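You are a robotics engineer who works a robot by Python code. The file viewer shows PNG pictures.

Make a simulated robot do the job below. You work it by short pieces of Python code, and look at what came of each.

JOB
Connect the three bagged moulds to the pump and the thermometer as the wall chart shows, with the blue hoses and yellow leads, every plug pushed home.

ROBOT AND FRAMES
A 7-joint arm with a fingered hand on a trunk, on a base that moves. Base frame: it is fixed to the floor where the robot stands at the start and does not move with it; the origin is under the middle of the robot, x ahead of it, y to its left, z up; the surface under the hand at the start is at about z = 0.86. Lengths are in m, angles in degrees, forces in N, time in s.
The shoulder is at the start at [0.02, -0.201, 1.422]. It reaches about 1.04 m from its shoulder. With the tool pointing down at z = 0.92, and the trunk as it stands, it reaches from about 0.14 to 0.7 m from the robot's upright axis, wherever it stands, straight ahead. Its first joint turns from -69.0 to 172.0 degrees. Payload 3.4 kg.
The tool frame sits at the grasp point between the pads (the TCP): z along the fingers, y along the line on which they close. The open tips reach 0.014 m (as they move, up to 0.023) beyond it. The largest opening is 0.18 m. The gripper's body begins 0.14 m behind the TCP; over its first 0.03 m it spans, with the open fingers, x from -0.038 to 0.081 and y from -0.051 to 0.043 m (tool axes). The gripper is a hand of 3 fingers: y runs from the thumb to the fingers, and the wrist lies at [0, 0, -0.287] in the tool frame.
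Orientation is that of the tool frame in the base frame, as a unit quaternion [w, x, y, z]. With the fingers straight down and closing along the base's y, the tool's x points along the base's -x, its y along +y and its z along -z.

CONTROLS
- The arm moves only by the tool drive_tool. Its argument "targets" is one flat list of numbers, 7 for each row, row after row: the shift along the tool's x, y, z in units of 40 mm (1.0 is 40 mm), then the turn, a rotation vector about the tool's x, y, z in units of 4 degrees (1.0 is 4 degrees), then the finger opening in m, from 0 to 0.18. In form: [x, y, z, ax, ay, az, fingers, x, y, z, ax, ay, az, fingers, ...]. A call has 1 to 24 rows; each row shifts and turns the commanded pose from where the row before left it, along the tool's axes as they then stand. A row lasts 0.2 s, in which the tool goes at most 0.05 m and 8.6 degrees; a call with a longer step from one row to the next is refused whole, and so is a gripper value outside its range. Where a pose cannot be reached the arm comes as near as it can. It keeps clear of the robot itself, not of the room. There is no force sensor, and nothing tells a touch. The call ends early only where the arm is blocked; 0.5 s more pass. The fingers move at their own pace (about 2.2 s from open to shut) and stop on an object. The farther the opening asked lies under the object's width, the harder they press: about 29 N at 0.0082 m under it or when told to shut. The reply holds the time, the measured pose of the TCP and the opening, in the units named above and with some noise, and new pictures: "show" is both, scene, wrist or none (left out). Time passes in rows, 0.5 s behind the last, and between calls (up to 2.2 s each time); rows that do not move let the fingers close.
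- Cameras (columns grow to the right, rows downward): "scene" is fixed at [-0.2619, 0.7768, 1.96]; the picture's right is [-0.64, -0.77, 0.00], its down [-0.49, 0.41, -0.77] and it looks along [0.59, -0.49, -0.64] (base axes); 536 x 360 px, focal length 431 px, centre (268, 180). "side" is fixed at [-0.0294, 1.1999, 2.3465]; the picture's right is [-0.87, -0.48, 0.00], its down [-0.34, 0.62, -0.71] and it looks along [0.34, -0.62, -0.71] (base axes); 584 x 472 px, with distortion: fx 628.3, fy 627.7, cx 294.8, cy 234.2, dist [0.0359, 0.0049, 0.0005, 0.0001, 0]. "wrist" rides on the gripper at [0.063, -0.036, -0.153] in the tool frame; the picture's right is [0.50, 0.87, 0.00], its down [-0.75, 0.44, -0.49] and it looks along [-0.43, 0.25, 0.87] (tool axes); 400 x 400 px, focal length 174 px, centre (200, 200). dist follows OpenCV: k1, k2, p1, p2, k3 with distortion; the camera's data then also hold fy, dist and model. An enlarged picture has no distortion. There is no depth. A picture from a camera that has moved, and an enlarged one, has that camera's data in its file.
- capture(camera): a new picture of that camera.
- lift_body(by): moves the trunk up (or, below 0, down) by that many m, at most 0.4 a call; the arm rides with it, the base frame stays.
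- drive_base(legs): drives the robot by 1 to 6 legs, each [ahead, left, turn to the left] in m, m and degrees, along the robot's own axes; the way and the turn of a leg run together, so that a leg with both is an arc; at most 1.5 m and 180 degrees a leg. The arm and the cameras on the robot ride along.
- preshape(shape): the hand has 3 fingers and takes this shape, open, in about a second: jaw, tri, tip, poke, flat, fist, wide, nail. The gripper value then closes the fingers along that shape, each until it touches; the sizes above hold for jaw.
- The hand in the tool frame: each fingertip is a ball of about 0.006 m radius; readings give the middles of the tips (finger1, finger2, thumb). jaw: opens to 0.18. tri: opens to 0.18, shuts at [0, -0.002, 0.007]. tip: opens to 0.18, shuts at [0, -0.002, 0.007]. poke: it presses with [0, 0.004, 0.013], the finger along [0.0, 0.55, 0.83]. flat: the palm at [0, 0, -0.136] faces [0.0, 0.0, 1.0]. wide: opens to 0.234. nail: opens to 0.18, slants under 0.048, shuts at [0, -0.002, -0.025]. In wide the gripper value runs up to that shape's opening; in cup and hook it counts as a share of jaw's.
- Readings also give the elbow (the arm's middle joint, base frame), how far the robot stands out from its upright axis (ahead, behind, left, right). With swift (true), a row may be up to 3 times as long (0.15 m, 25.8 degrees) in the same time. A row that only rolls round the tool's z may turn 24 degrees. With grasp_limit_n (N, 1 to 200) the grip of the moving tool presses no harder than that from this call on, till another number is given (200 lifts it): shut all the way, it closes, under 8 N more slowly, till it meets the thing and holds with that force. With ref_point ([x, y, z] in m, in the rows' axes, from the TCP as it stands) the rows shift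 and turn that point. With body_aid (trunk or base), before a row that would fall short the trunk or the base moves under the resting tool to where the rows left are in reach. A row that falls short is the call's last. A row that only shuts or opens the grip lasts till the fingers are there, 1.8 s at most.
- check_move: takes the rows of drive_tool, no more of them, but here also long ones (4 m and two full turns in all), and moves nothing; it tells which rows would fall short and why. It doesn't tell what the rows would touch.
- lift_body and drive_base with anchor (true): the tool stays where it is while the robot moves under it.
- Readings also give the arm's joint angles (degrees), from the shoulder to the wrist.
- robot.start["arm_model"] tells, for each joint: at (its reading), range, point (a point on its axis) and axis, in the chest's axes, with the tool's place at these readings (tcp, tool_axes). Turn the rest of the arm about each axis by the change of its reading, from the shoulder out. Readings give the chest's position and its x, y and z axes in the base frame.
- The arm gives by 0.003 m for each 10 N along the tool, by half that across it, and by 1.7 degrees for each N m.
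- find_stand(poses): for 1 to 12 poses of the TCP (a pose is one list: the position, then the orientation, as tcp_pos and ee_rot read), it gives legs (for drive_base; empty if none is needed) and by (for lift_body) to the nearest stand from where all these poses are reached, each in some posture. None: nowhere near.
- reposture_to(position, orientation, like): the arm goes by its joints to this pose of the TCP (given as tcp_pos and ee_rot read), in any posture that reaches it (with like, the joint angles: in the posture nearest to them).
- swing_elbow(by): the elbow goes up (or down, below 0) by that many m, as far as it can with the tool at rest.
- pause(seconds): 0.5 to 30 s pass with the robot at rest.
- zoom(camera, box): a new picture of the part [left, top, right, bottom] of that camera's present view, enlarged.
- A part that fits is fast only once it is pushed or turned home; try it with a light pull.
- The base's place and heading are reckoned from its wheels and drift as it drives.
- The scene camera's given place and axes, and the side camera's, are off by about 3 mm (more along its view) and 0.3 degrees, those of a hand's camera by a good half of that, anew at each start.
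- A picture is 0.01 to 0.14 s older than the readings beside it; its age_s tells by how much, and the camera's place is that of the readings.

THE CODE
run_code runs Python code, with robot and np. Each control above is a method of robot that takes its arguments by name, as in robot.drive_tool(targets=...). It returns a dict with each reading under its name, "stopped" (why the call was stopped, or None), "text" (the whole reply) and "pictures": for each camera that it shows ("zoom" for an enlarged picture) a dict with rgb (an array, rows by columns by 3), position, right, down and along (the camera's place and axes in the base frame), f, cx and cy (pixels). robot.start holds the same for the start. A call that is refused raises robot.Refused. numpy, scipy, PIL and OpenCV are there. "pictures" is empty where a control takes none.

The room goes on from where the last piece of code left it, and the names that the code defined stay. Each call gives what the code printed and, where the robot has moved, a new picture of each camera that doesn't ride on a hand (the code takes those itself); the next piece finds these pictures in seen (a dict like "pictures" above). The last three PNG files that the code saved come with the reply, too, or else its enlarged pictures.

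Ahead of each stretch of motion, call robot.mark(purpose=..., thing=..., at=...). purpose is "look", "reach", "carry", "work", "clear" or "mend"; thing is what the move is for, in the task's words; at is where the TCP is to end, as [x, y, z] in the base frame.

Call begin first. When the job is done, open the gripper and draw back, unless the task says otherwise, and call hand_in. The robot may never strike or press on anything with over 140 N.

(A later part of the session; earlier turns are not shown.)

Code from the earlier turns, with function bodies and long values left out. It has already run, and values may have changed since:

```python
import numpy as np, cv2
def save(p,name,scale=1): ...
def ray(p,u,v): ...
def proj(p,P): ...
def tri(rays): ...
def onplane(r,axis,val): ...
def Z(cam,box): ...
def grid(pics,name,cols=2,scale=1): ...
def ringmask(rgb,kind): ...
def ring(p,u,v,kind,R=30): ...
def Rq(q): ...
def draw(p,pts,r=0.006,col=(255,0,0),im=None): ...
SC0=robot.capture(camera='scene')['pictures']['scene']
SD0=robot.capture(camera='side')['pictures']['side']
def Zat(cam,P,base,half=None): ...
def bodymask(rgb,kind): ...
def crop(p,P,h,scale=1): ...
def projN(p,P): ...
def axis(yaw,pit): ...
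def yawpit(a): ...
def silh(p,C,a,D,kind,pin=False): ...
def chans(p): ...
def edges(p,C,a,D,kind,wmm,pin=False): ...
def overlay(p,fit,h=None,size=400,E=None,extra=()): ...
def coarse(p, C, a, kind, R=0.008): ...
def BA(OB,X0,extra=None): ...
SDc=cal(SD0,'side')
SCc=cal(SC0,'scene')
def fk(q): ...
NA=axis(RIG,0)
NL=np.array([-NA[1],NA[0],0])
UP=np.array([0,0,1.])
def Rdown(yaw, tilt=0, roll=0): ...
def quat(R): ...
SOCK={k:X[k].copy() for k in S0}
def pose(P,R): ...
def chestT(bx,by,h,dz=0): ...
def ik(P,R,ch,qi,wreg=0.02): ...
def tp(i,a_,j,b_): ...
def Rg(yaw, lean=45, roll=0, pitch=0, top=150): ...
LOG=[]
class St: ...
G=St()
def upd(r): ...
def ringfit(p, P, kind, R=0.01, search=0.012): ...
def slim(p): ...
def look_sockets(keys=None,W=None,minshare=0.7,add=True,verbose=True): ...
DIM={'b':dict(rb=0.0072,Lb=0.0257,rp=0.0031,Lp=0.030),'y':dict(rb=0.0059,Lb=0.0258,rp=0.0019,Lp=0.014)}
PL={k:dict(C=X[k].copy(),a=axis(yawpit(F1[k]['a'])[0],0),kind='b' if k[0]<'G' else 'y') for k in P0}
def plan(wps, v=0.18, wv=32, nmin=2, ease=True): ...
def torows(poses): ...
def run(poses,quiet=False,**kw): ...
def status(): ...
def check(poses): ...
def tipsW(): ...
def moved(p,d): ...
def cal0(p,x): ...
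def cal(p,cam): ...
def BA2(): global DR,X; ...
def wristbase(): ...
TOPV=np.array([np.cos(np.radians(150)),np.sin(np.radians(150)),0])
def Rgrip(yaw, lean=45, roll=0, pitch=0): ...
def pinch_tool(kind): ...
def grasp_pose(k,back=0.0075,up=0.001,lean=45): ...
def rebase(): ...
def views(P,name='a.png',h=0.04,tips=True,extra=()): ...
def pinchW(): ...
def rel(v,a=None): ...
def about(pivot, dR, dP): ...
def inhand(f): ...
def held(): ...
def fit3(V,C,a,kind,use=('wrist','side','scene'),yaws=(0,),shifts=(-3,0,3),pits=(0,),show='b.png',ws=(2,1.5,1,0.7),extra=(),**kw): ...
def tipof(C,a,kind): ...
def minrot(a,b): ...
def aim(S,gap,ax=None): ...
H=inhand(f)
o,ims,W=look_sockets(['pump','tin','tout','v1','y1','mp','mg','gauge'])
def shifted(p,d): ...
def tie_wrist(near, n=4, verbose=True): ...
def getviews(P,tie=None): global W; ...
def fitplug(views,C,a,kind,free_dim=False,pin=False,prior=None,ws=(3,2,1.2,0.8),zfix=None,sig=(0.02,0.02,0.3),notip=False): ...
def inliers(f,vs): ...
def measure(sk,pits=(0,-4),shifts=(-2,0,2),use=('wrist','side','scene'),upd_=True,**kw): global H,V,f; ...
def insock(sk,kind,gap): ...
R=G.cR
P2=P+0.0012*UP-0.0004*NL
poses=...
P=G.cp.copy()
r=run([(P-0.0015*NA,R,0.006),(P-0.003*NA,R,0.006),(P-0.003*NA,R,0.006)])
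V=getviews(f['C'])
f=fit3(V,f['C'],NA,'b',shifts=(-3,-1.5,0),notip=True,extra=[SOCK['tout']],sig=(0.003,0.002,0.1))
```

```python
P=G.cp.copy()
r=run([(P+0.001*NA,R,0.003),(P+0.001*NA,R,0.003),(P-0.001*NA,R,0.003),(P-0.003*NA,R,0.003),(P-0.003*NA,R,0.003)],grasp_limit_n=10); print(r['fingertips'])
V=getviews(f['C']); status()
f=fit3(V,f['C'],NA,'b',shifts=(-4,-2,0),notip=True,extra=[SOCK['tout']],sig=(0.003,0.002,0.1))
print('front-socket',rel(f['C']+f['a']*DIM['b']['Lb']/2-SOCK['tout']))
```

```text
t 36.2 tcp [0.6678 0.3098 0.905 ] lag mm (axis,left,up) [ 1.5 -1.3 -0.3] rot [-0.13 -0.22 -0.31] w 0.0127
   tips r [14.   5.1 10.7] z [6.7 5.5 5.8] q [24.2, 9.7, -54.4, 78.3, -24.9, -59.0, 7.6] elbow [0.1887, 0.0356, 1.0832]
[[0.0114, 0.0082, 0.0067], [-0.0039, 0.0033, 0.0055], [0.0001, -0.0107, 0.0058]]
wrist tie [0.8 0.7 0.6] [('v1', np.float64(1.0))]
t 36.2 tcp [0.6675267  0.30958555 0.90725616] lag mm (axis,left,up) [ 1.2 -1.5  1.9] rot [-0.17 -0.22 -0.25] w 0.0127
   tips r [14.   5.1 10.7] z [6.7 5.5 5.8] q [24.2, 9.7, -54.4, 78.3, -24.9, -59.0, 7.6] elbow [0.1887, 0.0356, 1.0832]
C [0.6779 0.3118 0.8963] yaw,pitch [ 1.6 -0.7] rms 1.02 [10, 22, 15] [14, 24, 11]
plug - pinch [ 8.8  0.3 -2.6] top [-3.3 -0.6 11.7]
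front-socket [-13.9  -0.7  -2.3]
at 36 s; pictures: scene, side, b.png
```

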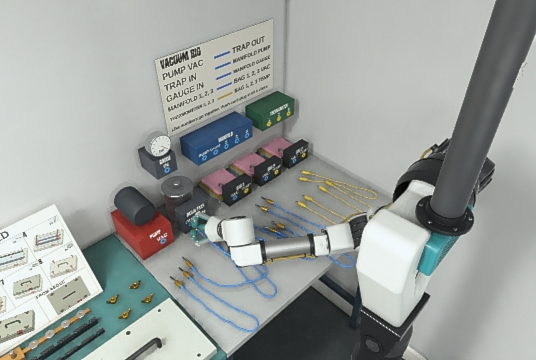

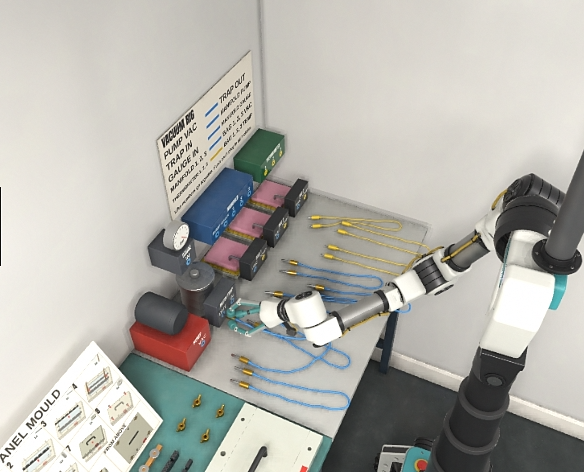

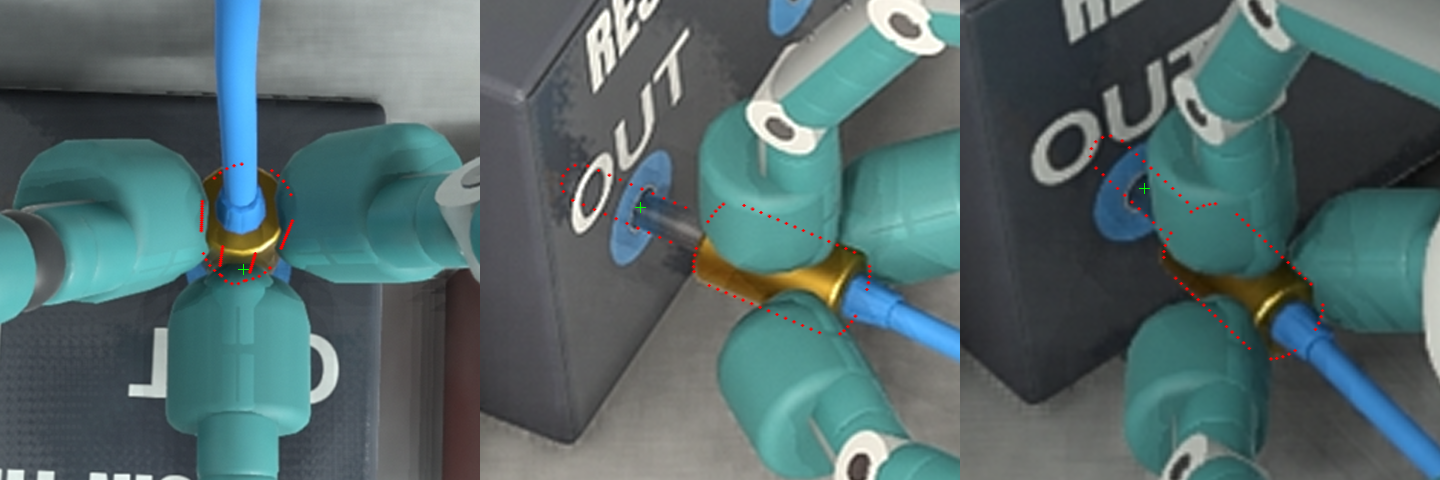

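```python
for l in LOG[-14:]:
    q=np.radians(l['joint angles']); p,Rf,_=fk(q); Rc=np.array(l['chest axes']).T
    print(l['clock'],l['tcp_pos'],l['robot x, y, heading'],l['chest position'],l['chest axes'][2],'arm',p.round(4),l['width'],l['trunk travel left (down, up)'])
z1=Zat('side',SOCK['tout'],SDc,half=20); z2=Zat('wrist',SOCK['v1'],W,half=12); z3=Zat('scene',SOCK['pump'],SCc,half=20)
grid([z1,z2,z3],'a.png',3)
```

```text
13.1 [0.5167, 0.3453, 0.8791] [-0.0352, 0.2489, 8.1] [-0.0333, 0.2453, 1.4221] [0.0015, -0.0013, 1.0] arm [ 0.5579  0.0258 -0.5397] 0.0231 [-0.528, 0.015]
14.2 [0.5184, 0.3435, 0.8766] [-0.0352, 0.2489, 8.1] [-0.0331, 0.2451, 1.4221] [0.0016, -0.0014, 1.0] arm [ 0.5579  0.0248 -0.5411] 0.014 [-0.528, 0.015]
16.6 [0.566, 0.3304, 0.9119] [-0.0352, 0.2489, 8.1] [-0.0331, 0.2433, 1.4226] [0.0022, -0.0016, 1.0] arm [ 0.6037  0.005  -0.5063] 0.0139 [-0.528, 0.015]
19.2 [0.6461, 0.3093, 0.9071] [-0.0352, 0.2489, 8.1] [-0.0326, 0.2432, 1.4215] [0.0027, -0.0019, 1.0] arm [ 0.6788 -0.0275 -0.5112] 0.0148 [-0.528, 0.015]
20.4 [0.6508, 0.3093, 0.9059] [-0.0352, 0.2489, 8.1] [-0.0328, 0.2429, 1.4215] [0.0025, -0.0021, 1.0] arm [ 0.6844 -0.0277 -0.511 ] 0.0148 [-0.528, 0.015]
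22.7 [0.6707, 0.3102, 0.9056] [-0.0353, 0.2489, 8.1] [-0.0328, 0.2421, 1.421] [0.0022, -0.002, 1.0] arm [ 0.7051 -0.0296 -0.5123] 0.0152 [-0.528, 0.015]
24.7 [0.6862, 0.3102, 0.909] [-0.0352, 0.2489, 8.1] [-0.0333, 0.2419, 1.4211] [0.0018, -0.0022, 1.0] arm [ 0.7211 -0.0314 -0.5091] 0.0083 [-0.528, 0.015]
27.1 [0.6606, 0.308, 0.9051] [-0.0352, 0.2489, 8.1] [-0.0327, 0.2442, 1.4206] [0.0026, -0.002, 1.0] arm [ 0.6934 -0.0295 -0.5109] 0.0281 [-0.528, 0.015]
29.1 [0.6589, 0.3114, 0.9046] [-0.0352, 0.2489, 8.1] [-0.034, 0.244, 1.4203] [0.0019, -0.0021, 1.0] arm [ 0.6935 -0.0273 -0.5115] 0.0091 [-0.528, 0.015]
30.4 [0.6618, 0.3125, 0.9056] [-0.0354, 0.2489, 8.1] [-0.0393, 0.2432, 1.4204] [-0.0014, -0.0022, 1.0] arm [ 0.6991 -0.0261 -0.5131] 0.0115 [-0.528, 0.015]
32.6 [0.6702, 0.3109, 0.9052] [-0.0352, 0.2489, 8.1] [-0.0324, 0.2444, 1.4204] [0.0027, -0.002, 1.0] arm [ 0.7044 -0.0288 -0.5128] 0.0236 [-0.528, 0.015]
33.7 [0.6702, 0.3109, 0.9052] [-0.0352, 0.2489, 8.1] [-0.0325, 0.2445, 1.4204] [0.0027, -0.002, 1.0] arm [ 0.7044 -0.0288 -0.5128] 0.0127 [-0.528, 0.015]
34.9 [0.6691, 0.3102, 0.9032] [-0.0352, 0.2489, 8.1] [-0.0314, 0.2442, 1.4209] [0.0031, -0.002, 1.0] arm [ 0.7024 -0.0292 -0.5129] 0.0127 [-0.528, 0.015]
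36.2 [0.6678, 0.3098, 0.905] [-0.0352, 0.2489, 8.1] [-0.0317, 0.2441, 1.4209] [0.003, -0.002, 1.0] arm [ 0.7    -0.0281 -0.5117] 0.0127 [-0.528, 0.015]
at 36 s; pictures: a.png
```

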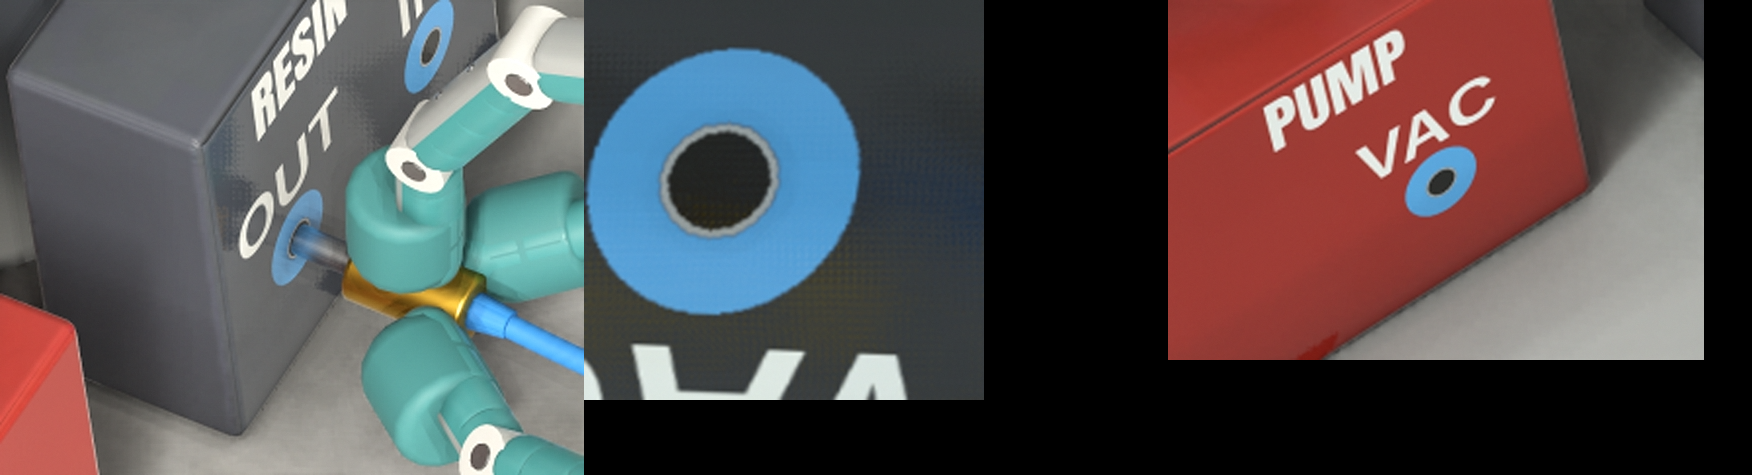

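```python
def tilt(): return G.r['chest axes'][2][0]
def gapnow(sk,kind,g0,show=None,use=('side','scene')):
    V={c:cal(Zat(c,insock(sk,kind,g0),b),c) for c,b in (('side',SDc),('scene',SCc))}
    best=None
    for s_ in np.arange(-8,8.1,2):
        g=g0+s_/1000
        if g<-0.001: continue
        C=insock(sk,kind,g)
        f=fitplug([V[c] for c in use],C,NA,kind,pin=False,ws=(1.5,1,0.7),sig=(0.003,0.0004,0.01))
        f['score'],f['cnt']=inliers(f,[V[c] for c in use])
        if best is None or f['score']>best['score']: best=f
    if show: grid([overlay(p,best,size=480,extra=[SOCK[sk]]) for p in V.values()],show,2)
    return -rel(best['C']+NA*DIM[kind]['Lb']/2-SOCK[sk])[0],best['cnt']
P=G.cp.copy(); P2=P-0.0025*UP-0.0015*NA+0.0003*NL
r=run([(P,R,0.026),(P2,R,0.026),(P2,R,0.026)],quiet=True); print('open',tilt(),gapnow('tout','b',0.013))
r=run([(P2,R,0.004),(P2,R,0.004)],grasp_limit_n=12); print('grip',tilt(),gapnow('tout','b',0.013))
for s_ in (2,3.5,5,6.5):
    r=run([(P2+s_*NA/1000,R,0.004)],quiet=True); print(s_,tilt(),rel(G.p-G.cp),G.w,gapnow('tout','b',0.012))
V=getviews(f['C']); status(); V=views(f['C'],extra=[SOCK['tout']],h=0.045)
```

```text
open 0.0027 (np.float64(14.9), [49, 49])
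t 39.5 tcp [0.6635 0.3113 0.9012] lag mm (axis,left,up) [-1.1  0.2 -1.6] rot [-0.34 -0.18 -0.14] w 0.0135
   tips r [13.2 10.8 12.1] z [7.4 6.7 7.1] q [23.9, 9.6, -54.5, 78.2, -25.3, -58.9, 8.0] elbow [0.1894, 0.0329, 1.0767]
grip 0.0024 (np.float64(14.8), [27, 15])
2 0.002 [-3.5 -0.8 -1.2] 0.0134 (np.float64(14.7), [28, 14])
3.5 0.0017 [-4.4 -0.9 -0.7] 0.0136 (np.float64(11.0), [24, 17])
5 0.0014 [-4.8 -1.3 -1.9] 0.0135 (np.float64(14.2), [25, 14])
6.5 0.0013 [-3.6 -1.5 -0.9] 0.014 (np.float64(12.4), [30, 14])
wrist tie [ 0.2 -0.   0.9] [('v1', np.float64(1.0))]
t 41.9 tcp [0.66689638 0.31040258 0.90465727] lag mm (axis,left,up) [-4.3 -0.9  1.8] rot [-0.15  0.01 -0.16] w 0.014
   tips r [13.2  9.  12.1] z [7.1 4.7 7.1] q [24.4, 9.4, -54.4, 77.3, -24.8, -58.6, 7.8] elbow [0.1906, 0.0363, 1.0822]
at 42 s; pictures: scene, side, a.png
```

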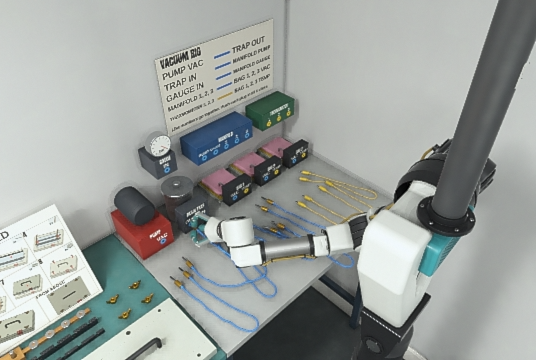

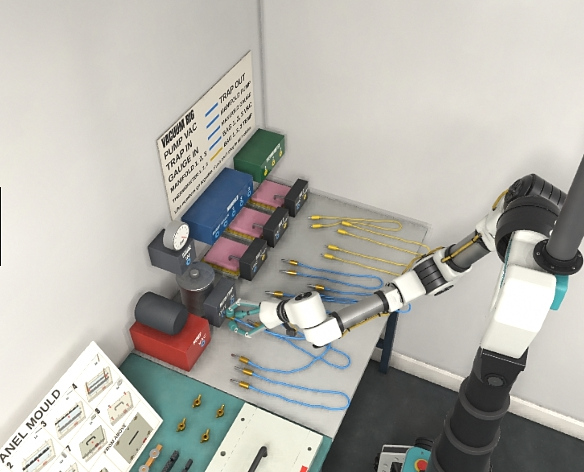

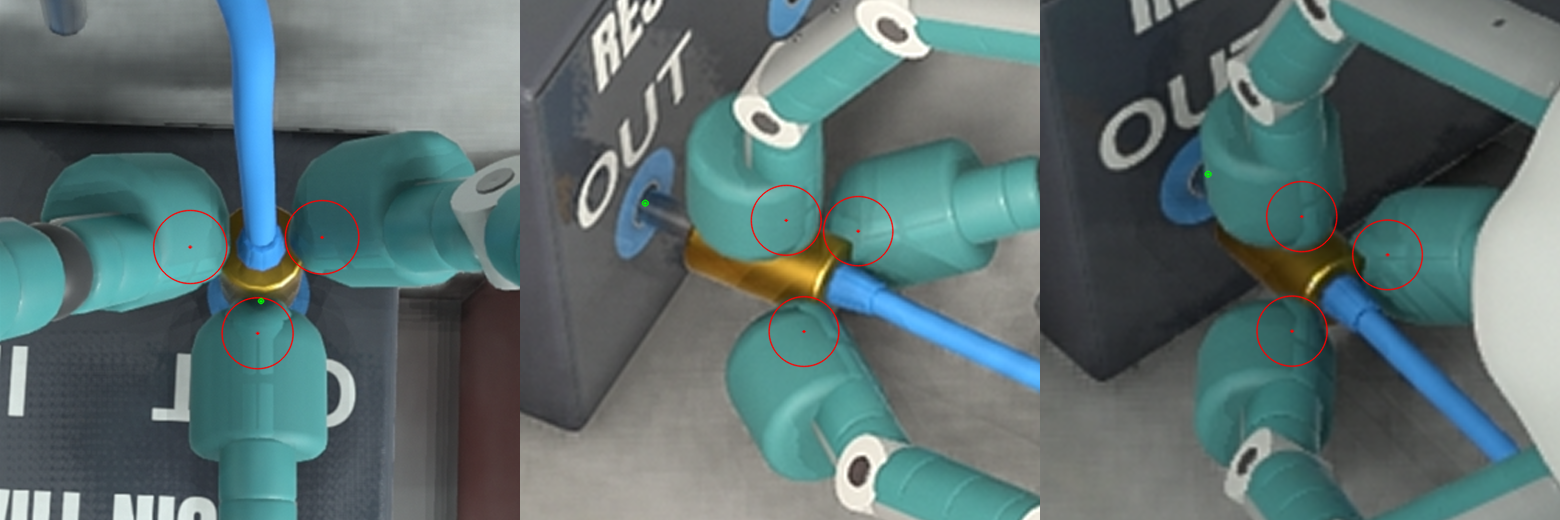

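```python
def sidepic(sk,kind,g): return cal(Zat('side',insock(sk,kind,g),SDc),'side')
pics=[]
def step(P,lab):
    r=run([(P,R,G.cw)],quiet=True); p=sidepic('tout','b',0.012); pics.append(crop(p,insock('tout','b',0.006),70,2.8)['rgb'].copy())
    cv2.putText(pics[-1],lab,(5,25),0,0.8,(255,255,255),2)
    print(lab,tilt(),rel(G.p-G.cp),G.w,gapnow('tout','b',0.012))
for s_ in (8,9.5,6,4,3): step(P2+s_*NA/1000,str(s_))
grid(pics,'a.png',3)
```

```text
8 0.0008 [-4.7 -1.4 -0.9] 0.0141 (np.float64(12.1), [29, 14])
9.5 0.0008 [-6.1 -0.3 -1.2] 0.0142 (np.float64(12.1), [29, 14])
6 0.0016 [-3.  -0.4 -1.1] 0.014 (np.float64(11.9), [28, 15])
4 0.002 [-1.9 -1.3  0.1] 0.0139 (np.float64(11.9), [28, 15])
3 0.0021 [-1.1 -0.6  0.1] 0.0131 (np.float64(11.7), [29, 16])
at 45 s; pictures: scene, side, a.png
```

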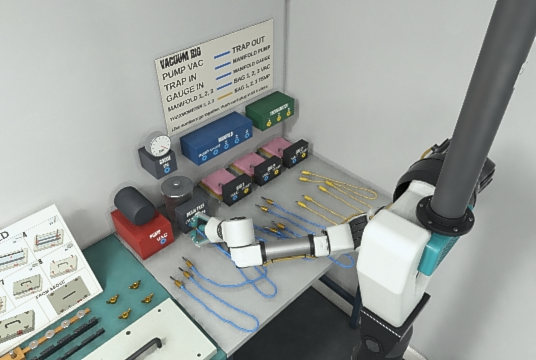

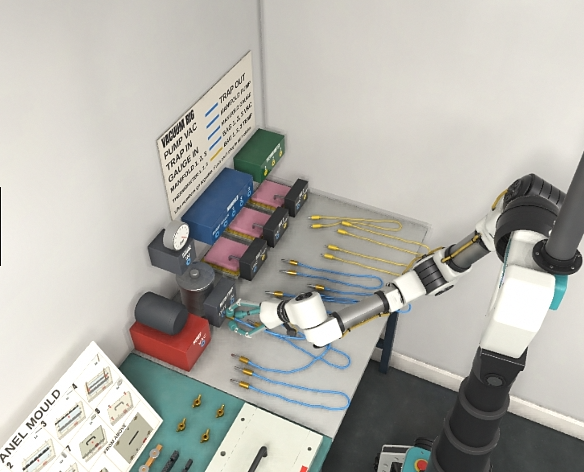

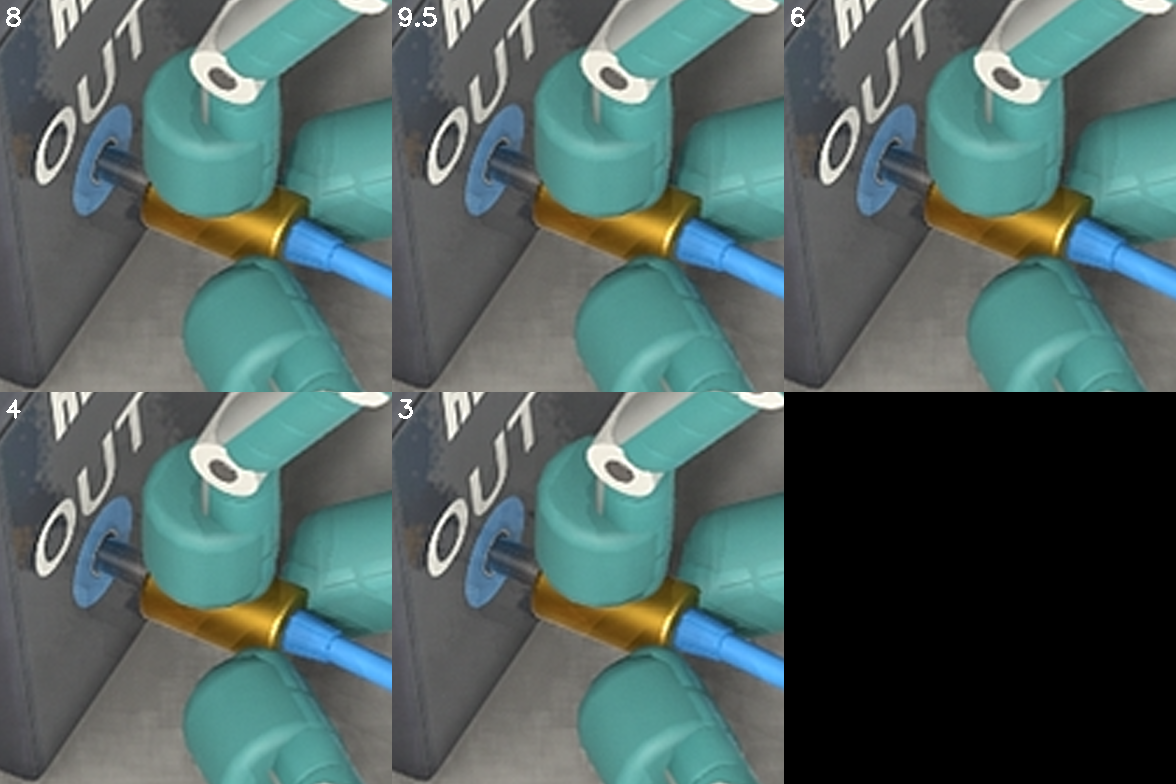

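```python
pics=[]
for s_ in (1.5,0.3,-0.8): step(P2+s_*NA/1000,str(s_))
grid(pics,'a.png',3)
```

```text
1.5 0.0026 [ 0.1 -0.8 -0.4] 0.013 (np.float64(11.8), [29, 16])
0.3 0.0022 [-2.1 -1.7 -1.5] 0.0129 (np.float64(11.9), [33, 21])
-0.8 0.0018 [-2.9 -0.2  0.1] 0.0103 (np.float64(11.8), [36, 20])
at 47 s; pictures: scene, side, a.png
```

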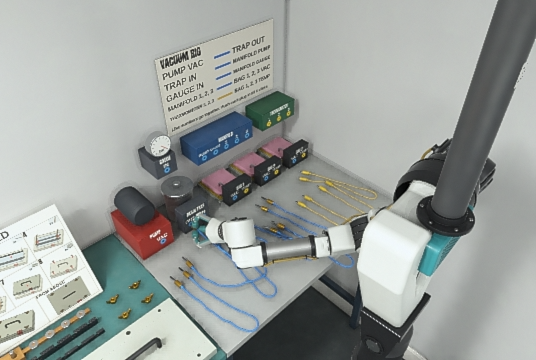

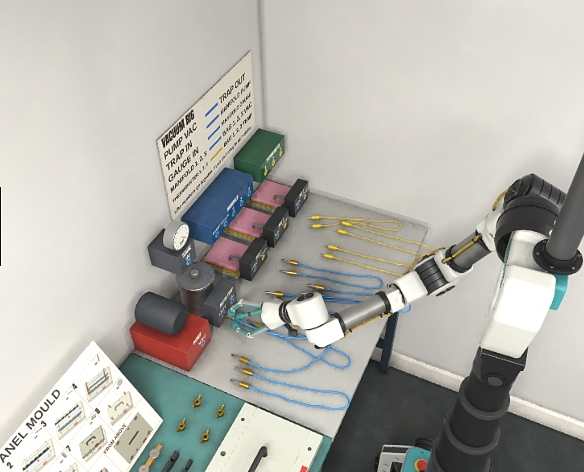

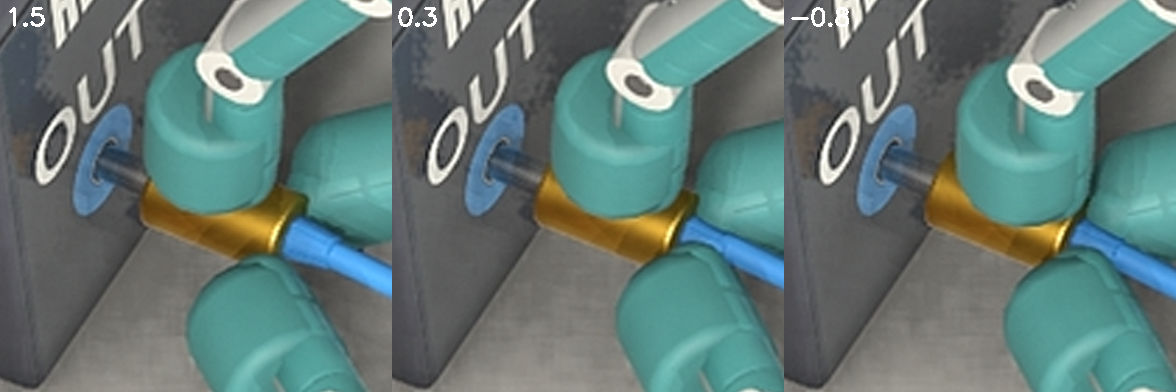

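```python
a=Z('side',[180,270,380,432]); save(a,'a.png',2)
b=Z('scene',[150,200,330,340]); save(b,'b.png',2)
```

```text
at 47 s; pictures: a.png, b.png
```

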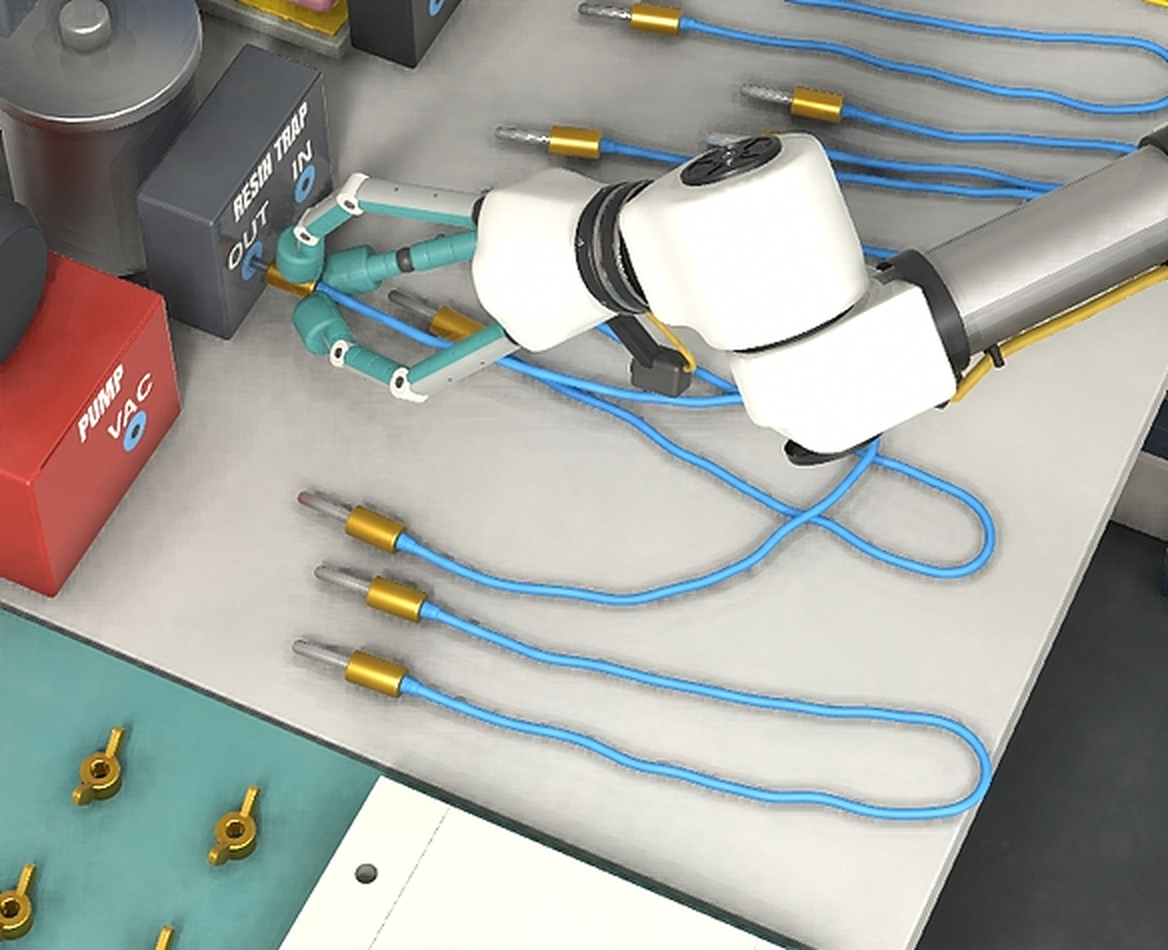

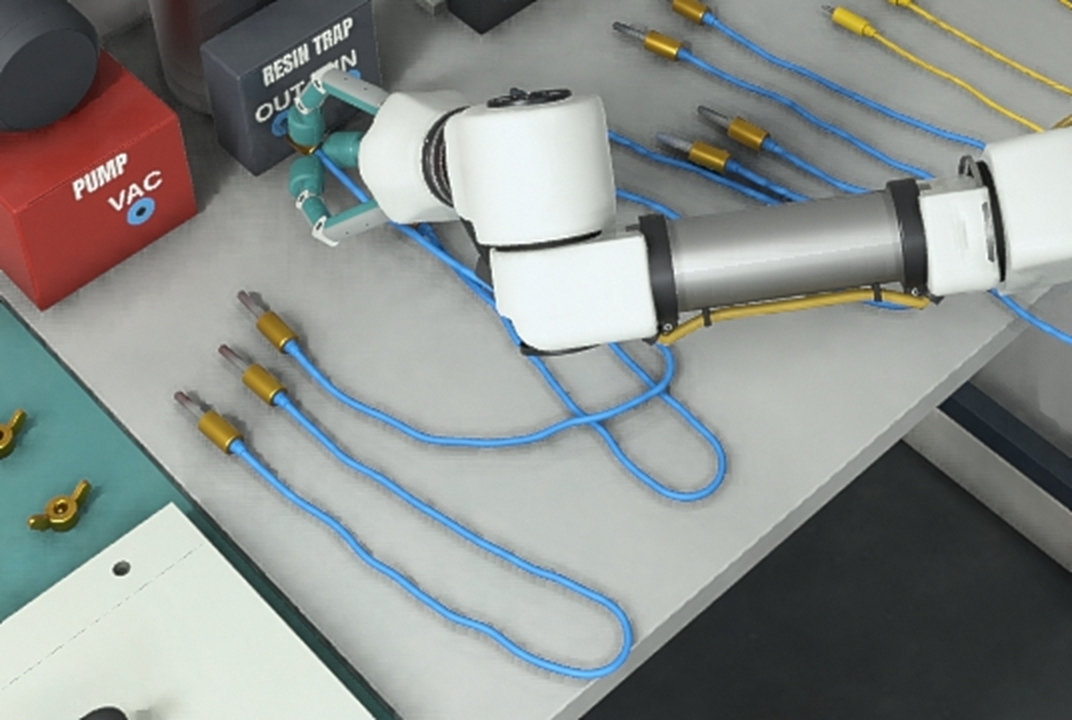

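```python
DELTA=0.0
ZP={'b':0.8698,'y':0.8680}
def refresh():
    global SDc,SCc
    SDc=cal(SD0,'side'); SCc=cal(SC0,'scene')
refresh()
def locate(k,kind,guess,yaw=None,cams=('side','scene'),show='a.png',R=0.012):
    C=np.array([guess[0],guess[1],ZP[kind]]); base={'side':SDc,'scene':SCc}
    Vv={c:cal(Zat(c,C,base[c]),c) for c in cams}; vs=list(Vv.values()); best=None
    for y in ([yaw-8,yaw,yaw+8] if yaw is not None else range(-60,61,15)):
        a=axis(np.radians(y),0)
        try: C1=onplane(ray(vs[0],*coarse(vs[0],C,a,kind,R)),2,ZP[kind])
        except Exception as e: C1=C
        f=fitplug(vs,C1,a,kind,pin=True,ws=(2.5,1.5,1,0.7),zfix=ZP[kind]); f['score'],f['cnt']=inliers(f,vs)
        if best is None or f['score']>best['score']: best=f
    PL[k]=dict(C=best['C'],a=best['a'],kind=kind)
    print(k,best['C'].round(4),np.degrees(yawpit(best['a'])[0]).round(1),best['cnt'])
    if show: grid([overlay(p,best,size=400) for p in vs],show,2)
    return best
def px(pic,cam,u,v,scale=2,z=0.869): return onplane(ray(cal(pic,cam),u/scale,v/scale),2,z)
def pinch_tool(kind): return -TOPV*(0.0068 if kind=='b' else 0.006)+np.array([0,0,0.007])
BACK={'b':0.004,'y':0.0055}; HUP={'b':-0.0013,'y':0.0}
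def grasp_pose(k,lean=45,dyaw=0):
    p=PL[k]; kind=p['kind']; R=Rg(yawpit(p['a'])[0]+np.radians(dyaw),lean)
    return p['C']-BACK[kind]*p['a']+HUP[kind]*UP-R@pinch_tool(kind),R
def tocmd(P,R):
    # command that gives this measured pose
    return P+(G.cp-G.p),G.cR@G.R.T@R
OFF=np.array([0.0008,0.0008,-0.0010])
def hover_pose(k,h=0.026,lean=45):
    Pg,Rp=grasp_pose(k,lean); return Pg+h*UP-0.008*PL[k]['a']+OFF,Rp
def leave(up=0.04,back=0.025,w=0.028):
    return [(G.cp-back*NA+up*UP,G.cR,w)]
locate('B1','b',px(a,'side',375,529),yaw=0)
Ph,Rh=hover_pose('B1')
path=[(G.cp,G.cR,0.028)]; cw=G.cw; G.cw=0.028
path+=plan(leave(0.03,0.025)+[(Ph+0.022*UP,Rh,0.028),(Ph,Rh,0.028)],v=0.12); G.cw=cw
check(path)
robot.mark(purpose='clear',thing='blue hose plug in TRAP OUT',at=[float(x) for x in path[3][0]])
r=run(path[:1],quiet=True)
robot.mark(purpose='reach',thing='blue hose plug for PUMP VAC',at=[float(x) for x in Ph])
r=run(path[1:])
def refine(k,use=('wrist','side','scene')):
    global V,f
    p=PL[k]; V=getviews(p['C']+0.008*p['a'])
    f=fit3(V,p['C'],p['a'],p['kind'],use=use,shifts=(0,),sig=(0.002,0.002,0.05),zfix=None)
    print('moved',rel(f['C']-p['C'],p['a']))
    p['C']=f['C'].copy(); p['a']=axis(yawpit(f['a'])[0],0)
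refine('B1')
print('tout gap',gapnow('tout','b',0.012,show='c.png'))
```

```text
B1 [0.5776 0.4019 0.8698] 2.3 [73, 61]
10 rows; every row is in reach
fingertips at the last pose, as now bent (base frame): [[0.566, 0.41, 0.893], [0.577, 0.402, 0.904], [0.567, 0.394, 0.894]]
t 50.8 tcp [0.5655 0.4014 0.9029] lag mm (axis,left,up) [-0.9 -0.7 -0.4] rot [-0.11 -0.08 -0.51] w 0.0285
   tips r [21.5 19.4 21.6] z [7.  7.8 6.9] q [20.4, -0.7, -57.3, 82.3, -24.4, -74.3, 7.3] elbow [0.1548, 0.1016, 1.0663]
wrist tie [-0.2  1.9  2.2] [('pump', np.float64(0.58)), ('tout', np.float64(0.71)), ('tin', np.float64(1.0)), ('gauge', np.float64(1.0))]
C [0.5768 0.4026 0.8716] yaw,pitch [2.1 0. ] rms 0.46 [63, 52, 53] [60, 60, 64]
plug - pinch [ 14.6  -0.4 -21.2] top [ 7.3 -0.3 41.9]
moved [-0.8  0.8  1.8]
tout gap (np.float64(11.7), [66, 62])
at 51 s; pictures: scene, side, a.png, b.png, c.png
```

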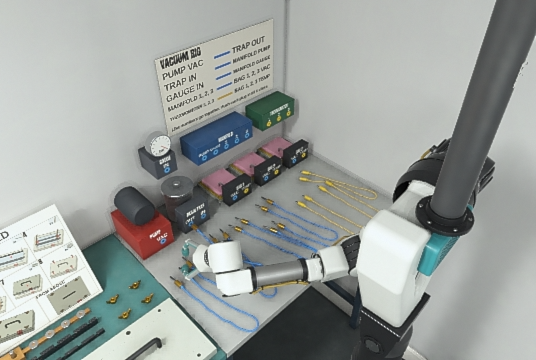

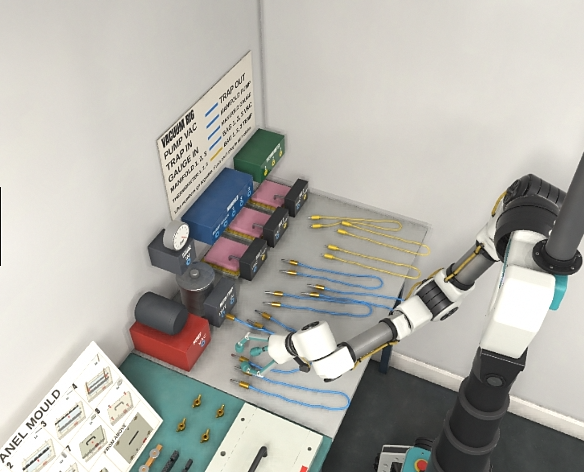

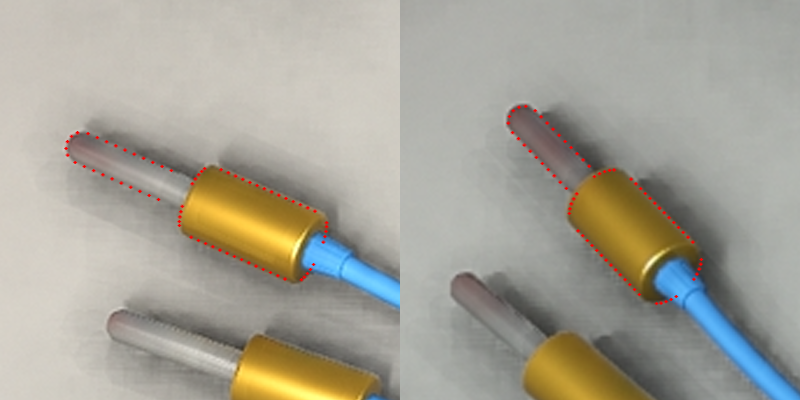

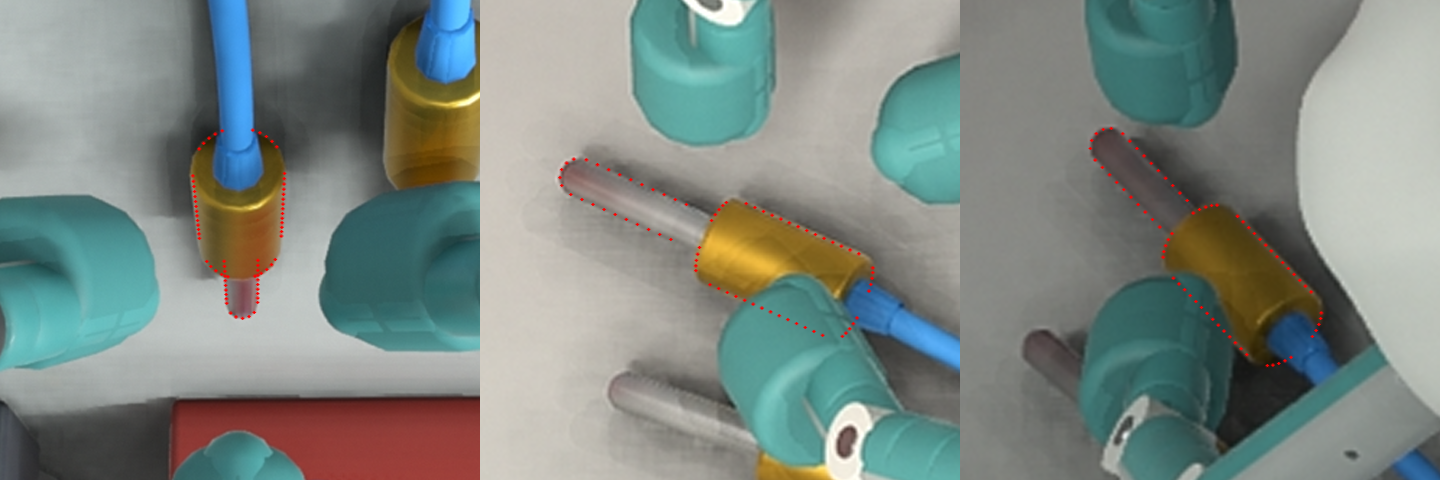

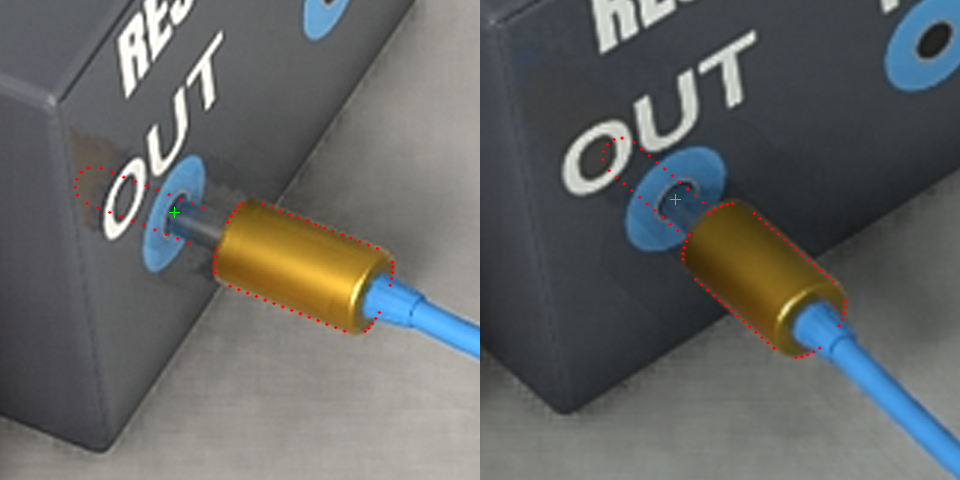

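```python
refine('B1')
Pg,Rp=grasp_pose('B1'); Pc,Rc=tocmd(Pg,Rp); a_=PL['B1']['a']; l_=np.cross(UP,a_)
wps=[(Pc-s_*l_/1000+dz*UP/1000,Rc,0.026) for s_,dz in ((1,13.5),(12,9),(19,6.5),(26,2.5))]
robot.mark(purpose='reach',thing='blue hose plug for PUMP VAC',at=[float(x) for x in wps[-1][0]])
path=plan(wps,v=0.035); r=run(path+[path[-1]])
locate('B1','b',PL['B1']['C']-0.023*l_,yaw=0,cams=('side',),show=None,R=0.006)
refine('B1',use=('wrist','side'))
```

```text
wrist tie [-0.2  1.9  2.2] [('pump', np.float64(0.58)), ('tout', np.float64(0.71)), ('tin', np.float64(1.0)), ('gauge', np.float64(1.0))]
C [0.5767 0.4027 0.8717] yaw,pitch [ 2.1 -0. ] rms 0.47 [63, 54, 53] [60, 60, 64]
plug - pinch [ 14.5  -0.3 -21.2] top [ 7.4 -0.3 41.9]
moved [-0.1  0.1  0.1]
t 53.0 tcp [0.5735 0.375  0.8797] lag mm (axis,left,up) [-1.6 -1.4 -0.9] rot [-0.02 -0.08 -0.2 ] w 0.0263
   tips r [19.8 18.6 19.3] z [7.  7.5 7.3] q [19.9, 2.7, -57.2, 82.0, -23.1, -70.7, 8.0] elbow [0.1569, 0.0767, 1.0645]
B1 [0.5808 0.3797 0.8698] -1.5 [61]
wrist tie [-0.6  1.5  0.6] [('pump', np.float64(1.0)), ('tout', np.float64(0.71)), ('tin', np.float64(1.0)), ('v1', np.float64(1.0))]
C [0.5803 0.3806 0.8711] yaw,pitch [-1.6  0.2] rms 0.43 [60, 49] [57, 59]
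plug - pinch [8.1 3.5 0.8] top [11.9 -1.8 18.7]
moved [-0.6  0.9  1.3]
at 53 s; pictures: scene, side, b.png
```

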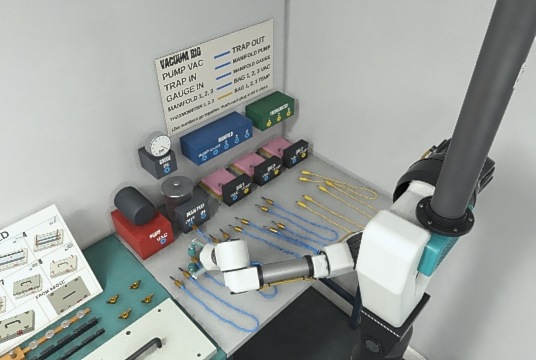

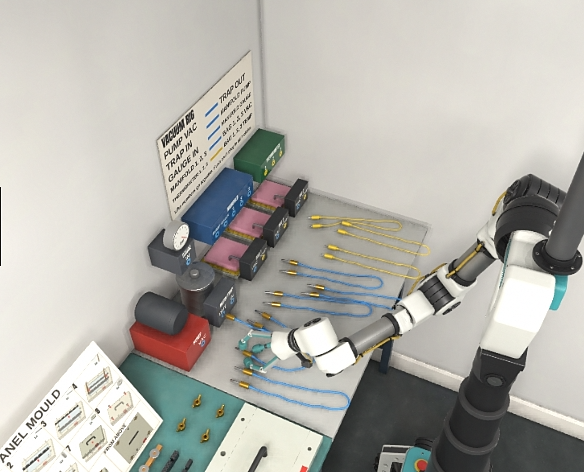

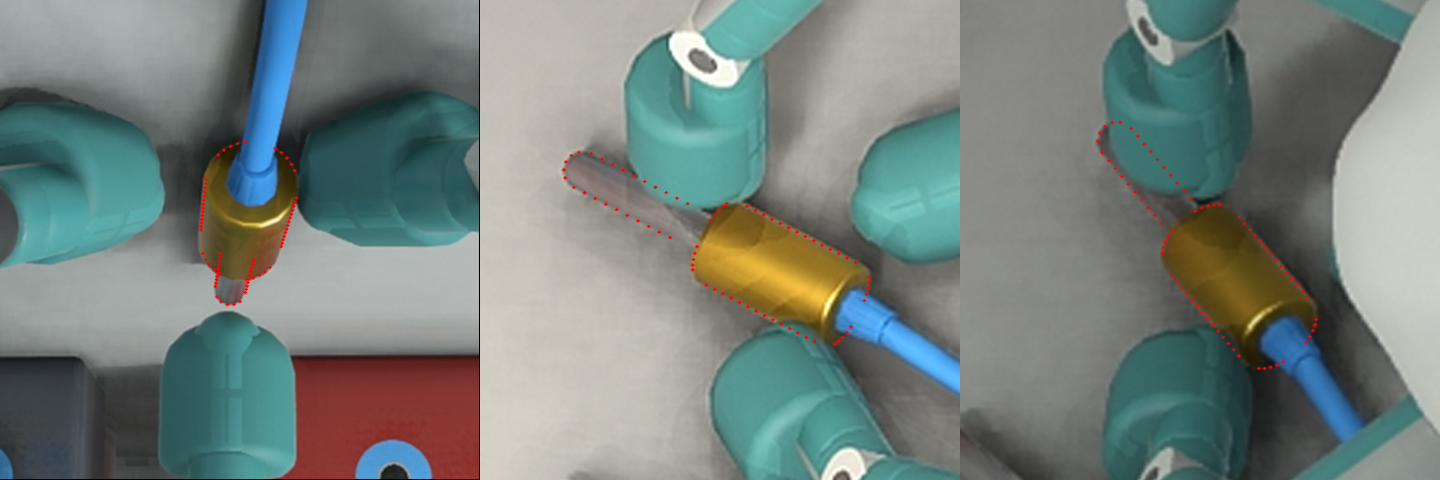

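```python
def close_on(k,lat=0.0,dyaw=0,lean=45,v=0.05,wpre=0.0215):
    global H
    Pg,Rp=grasp_pose(k,lean,dyaw); Pg=Pg+lat*np.cross(UP,PL[k]['a']); Pc,Rc=tocmd(Pg,Rp)
    if np.linalg.norm(Pc-G.cp)>0.01: path=plan([(Pc+0.009*UP-0.001*PL[k]['a'],Rc,G.cw),(Pc,Rc,wpre)],v=v)
    else: path=plan([(Pc,Rc,wpre)],v=v,nmin=2)
    r=run(path+[(Pc,Rc,wpre),(Pc,Rc,0.004),(Pc,Rc,0.004)],grasp_limit_n=5)
    H=dict(C=Rp.T@(PL[k]['C']-Pg),a=Rp.T@PL[k]['a'],kind=PL[k]['kind'])
close_on('B1',lat=-0.001)
f=measure(None,pits=(0,),shifts=(0,),use=('wrist','side'))
```

```text
t 54.5 tcp [0.5753 0.3781 0.8773] lag mm (axis,left,up) [-2.1 -1.  -0.8] rot [-0.26  0.05 -0.11] w 0.0189
   tips r [13.2  9.9 14.7] z [5.9 5.2 5.3] q [20.4, 0.3, -56.7, 78.9, -24.8, -72.3, 10.9] elbow [0.1582, 0.095, 1.0676]
wrist tie [0.8 0.5 1.4] [('pump', np.float64(1.0)), ('tout', np.float64(0.71)), ('tin', np.float64(1.0)), ('v1', np.float64(1.0))]
C [0.5823 0.3782 0.871 ] yaw,pitch [-2.6 -4.4] rms 0.91 [29, 19] [25, 10]
plug - pinch [ 7.6  0.4 -0.1] top [ 2.7  0.6 12.8]
in hand change [ 2.7 -1.6 -0.7] lean_eff 49.3 dw [-0. -0. -0.]
at 55 s; pictures: scene, side, b.png
```

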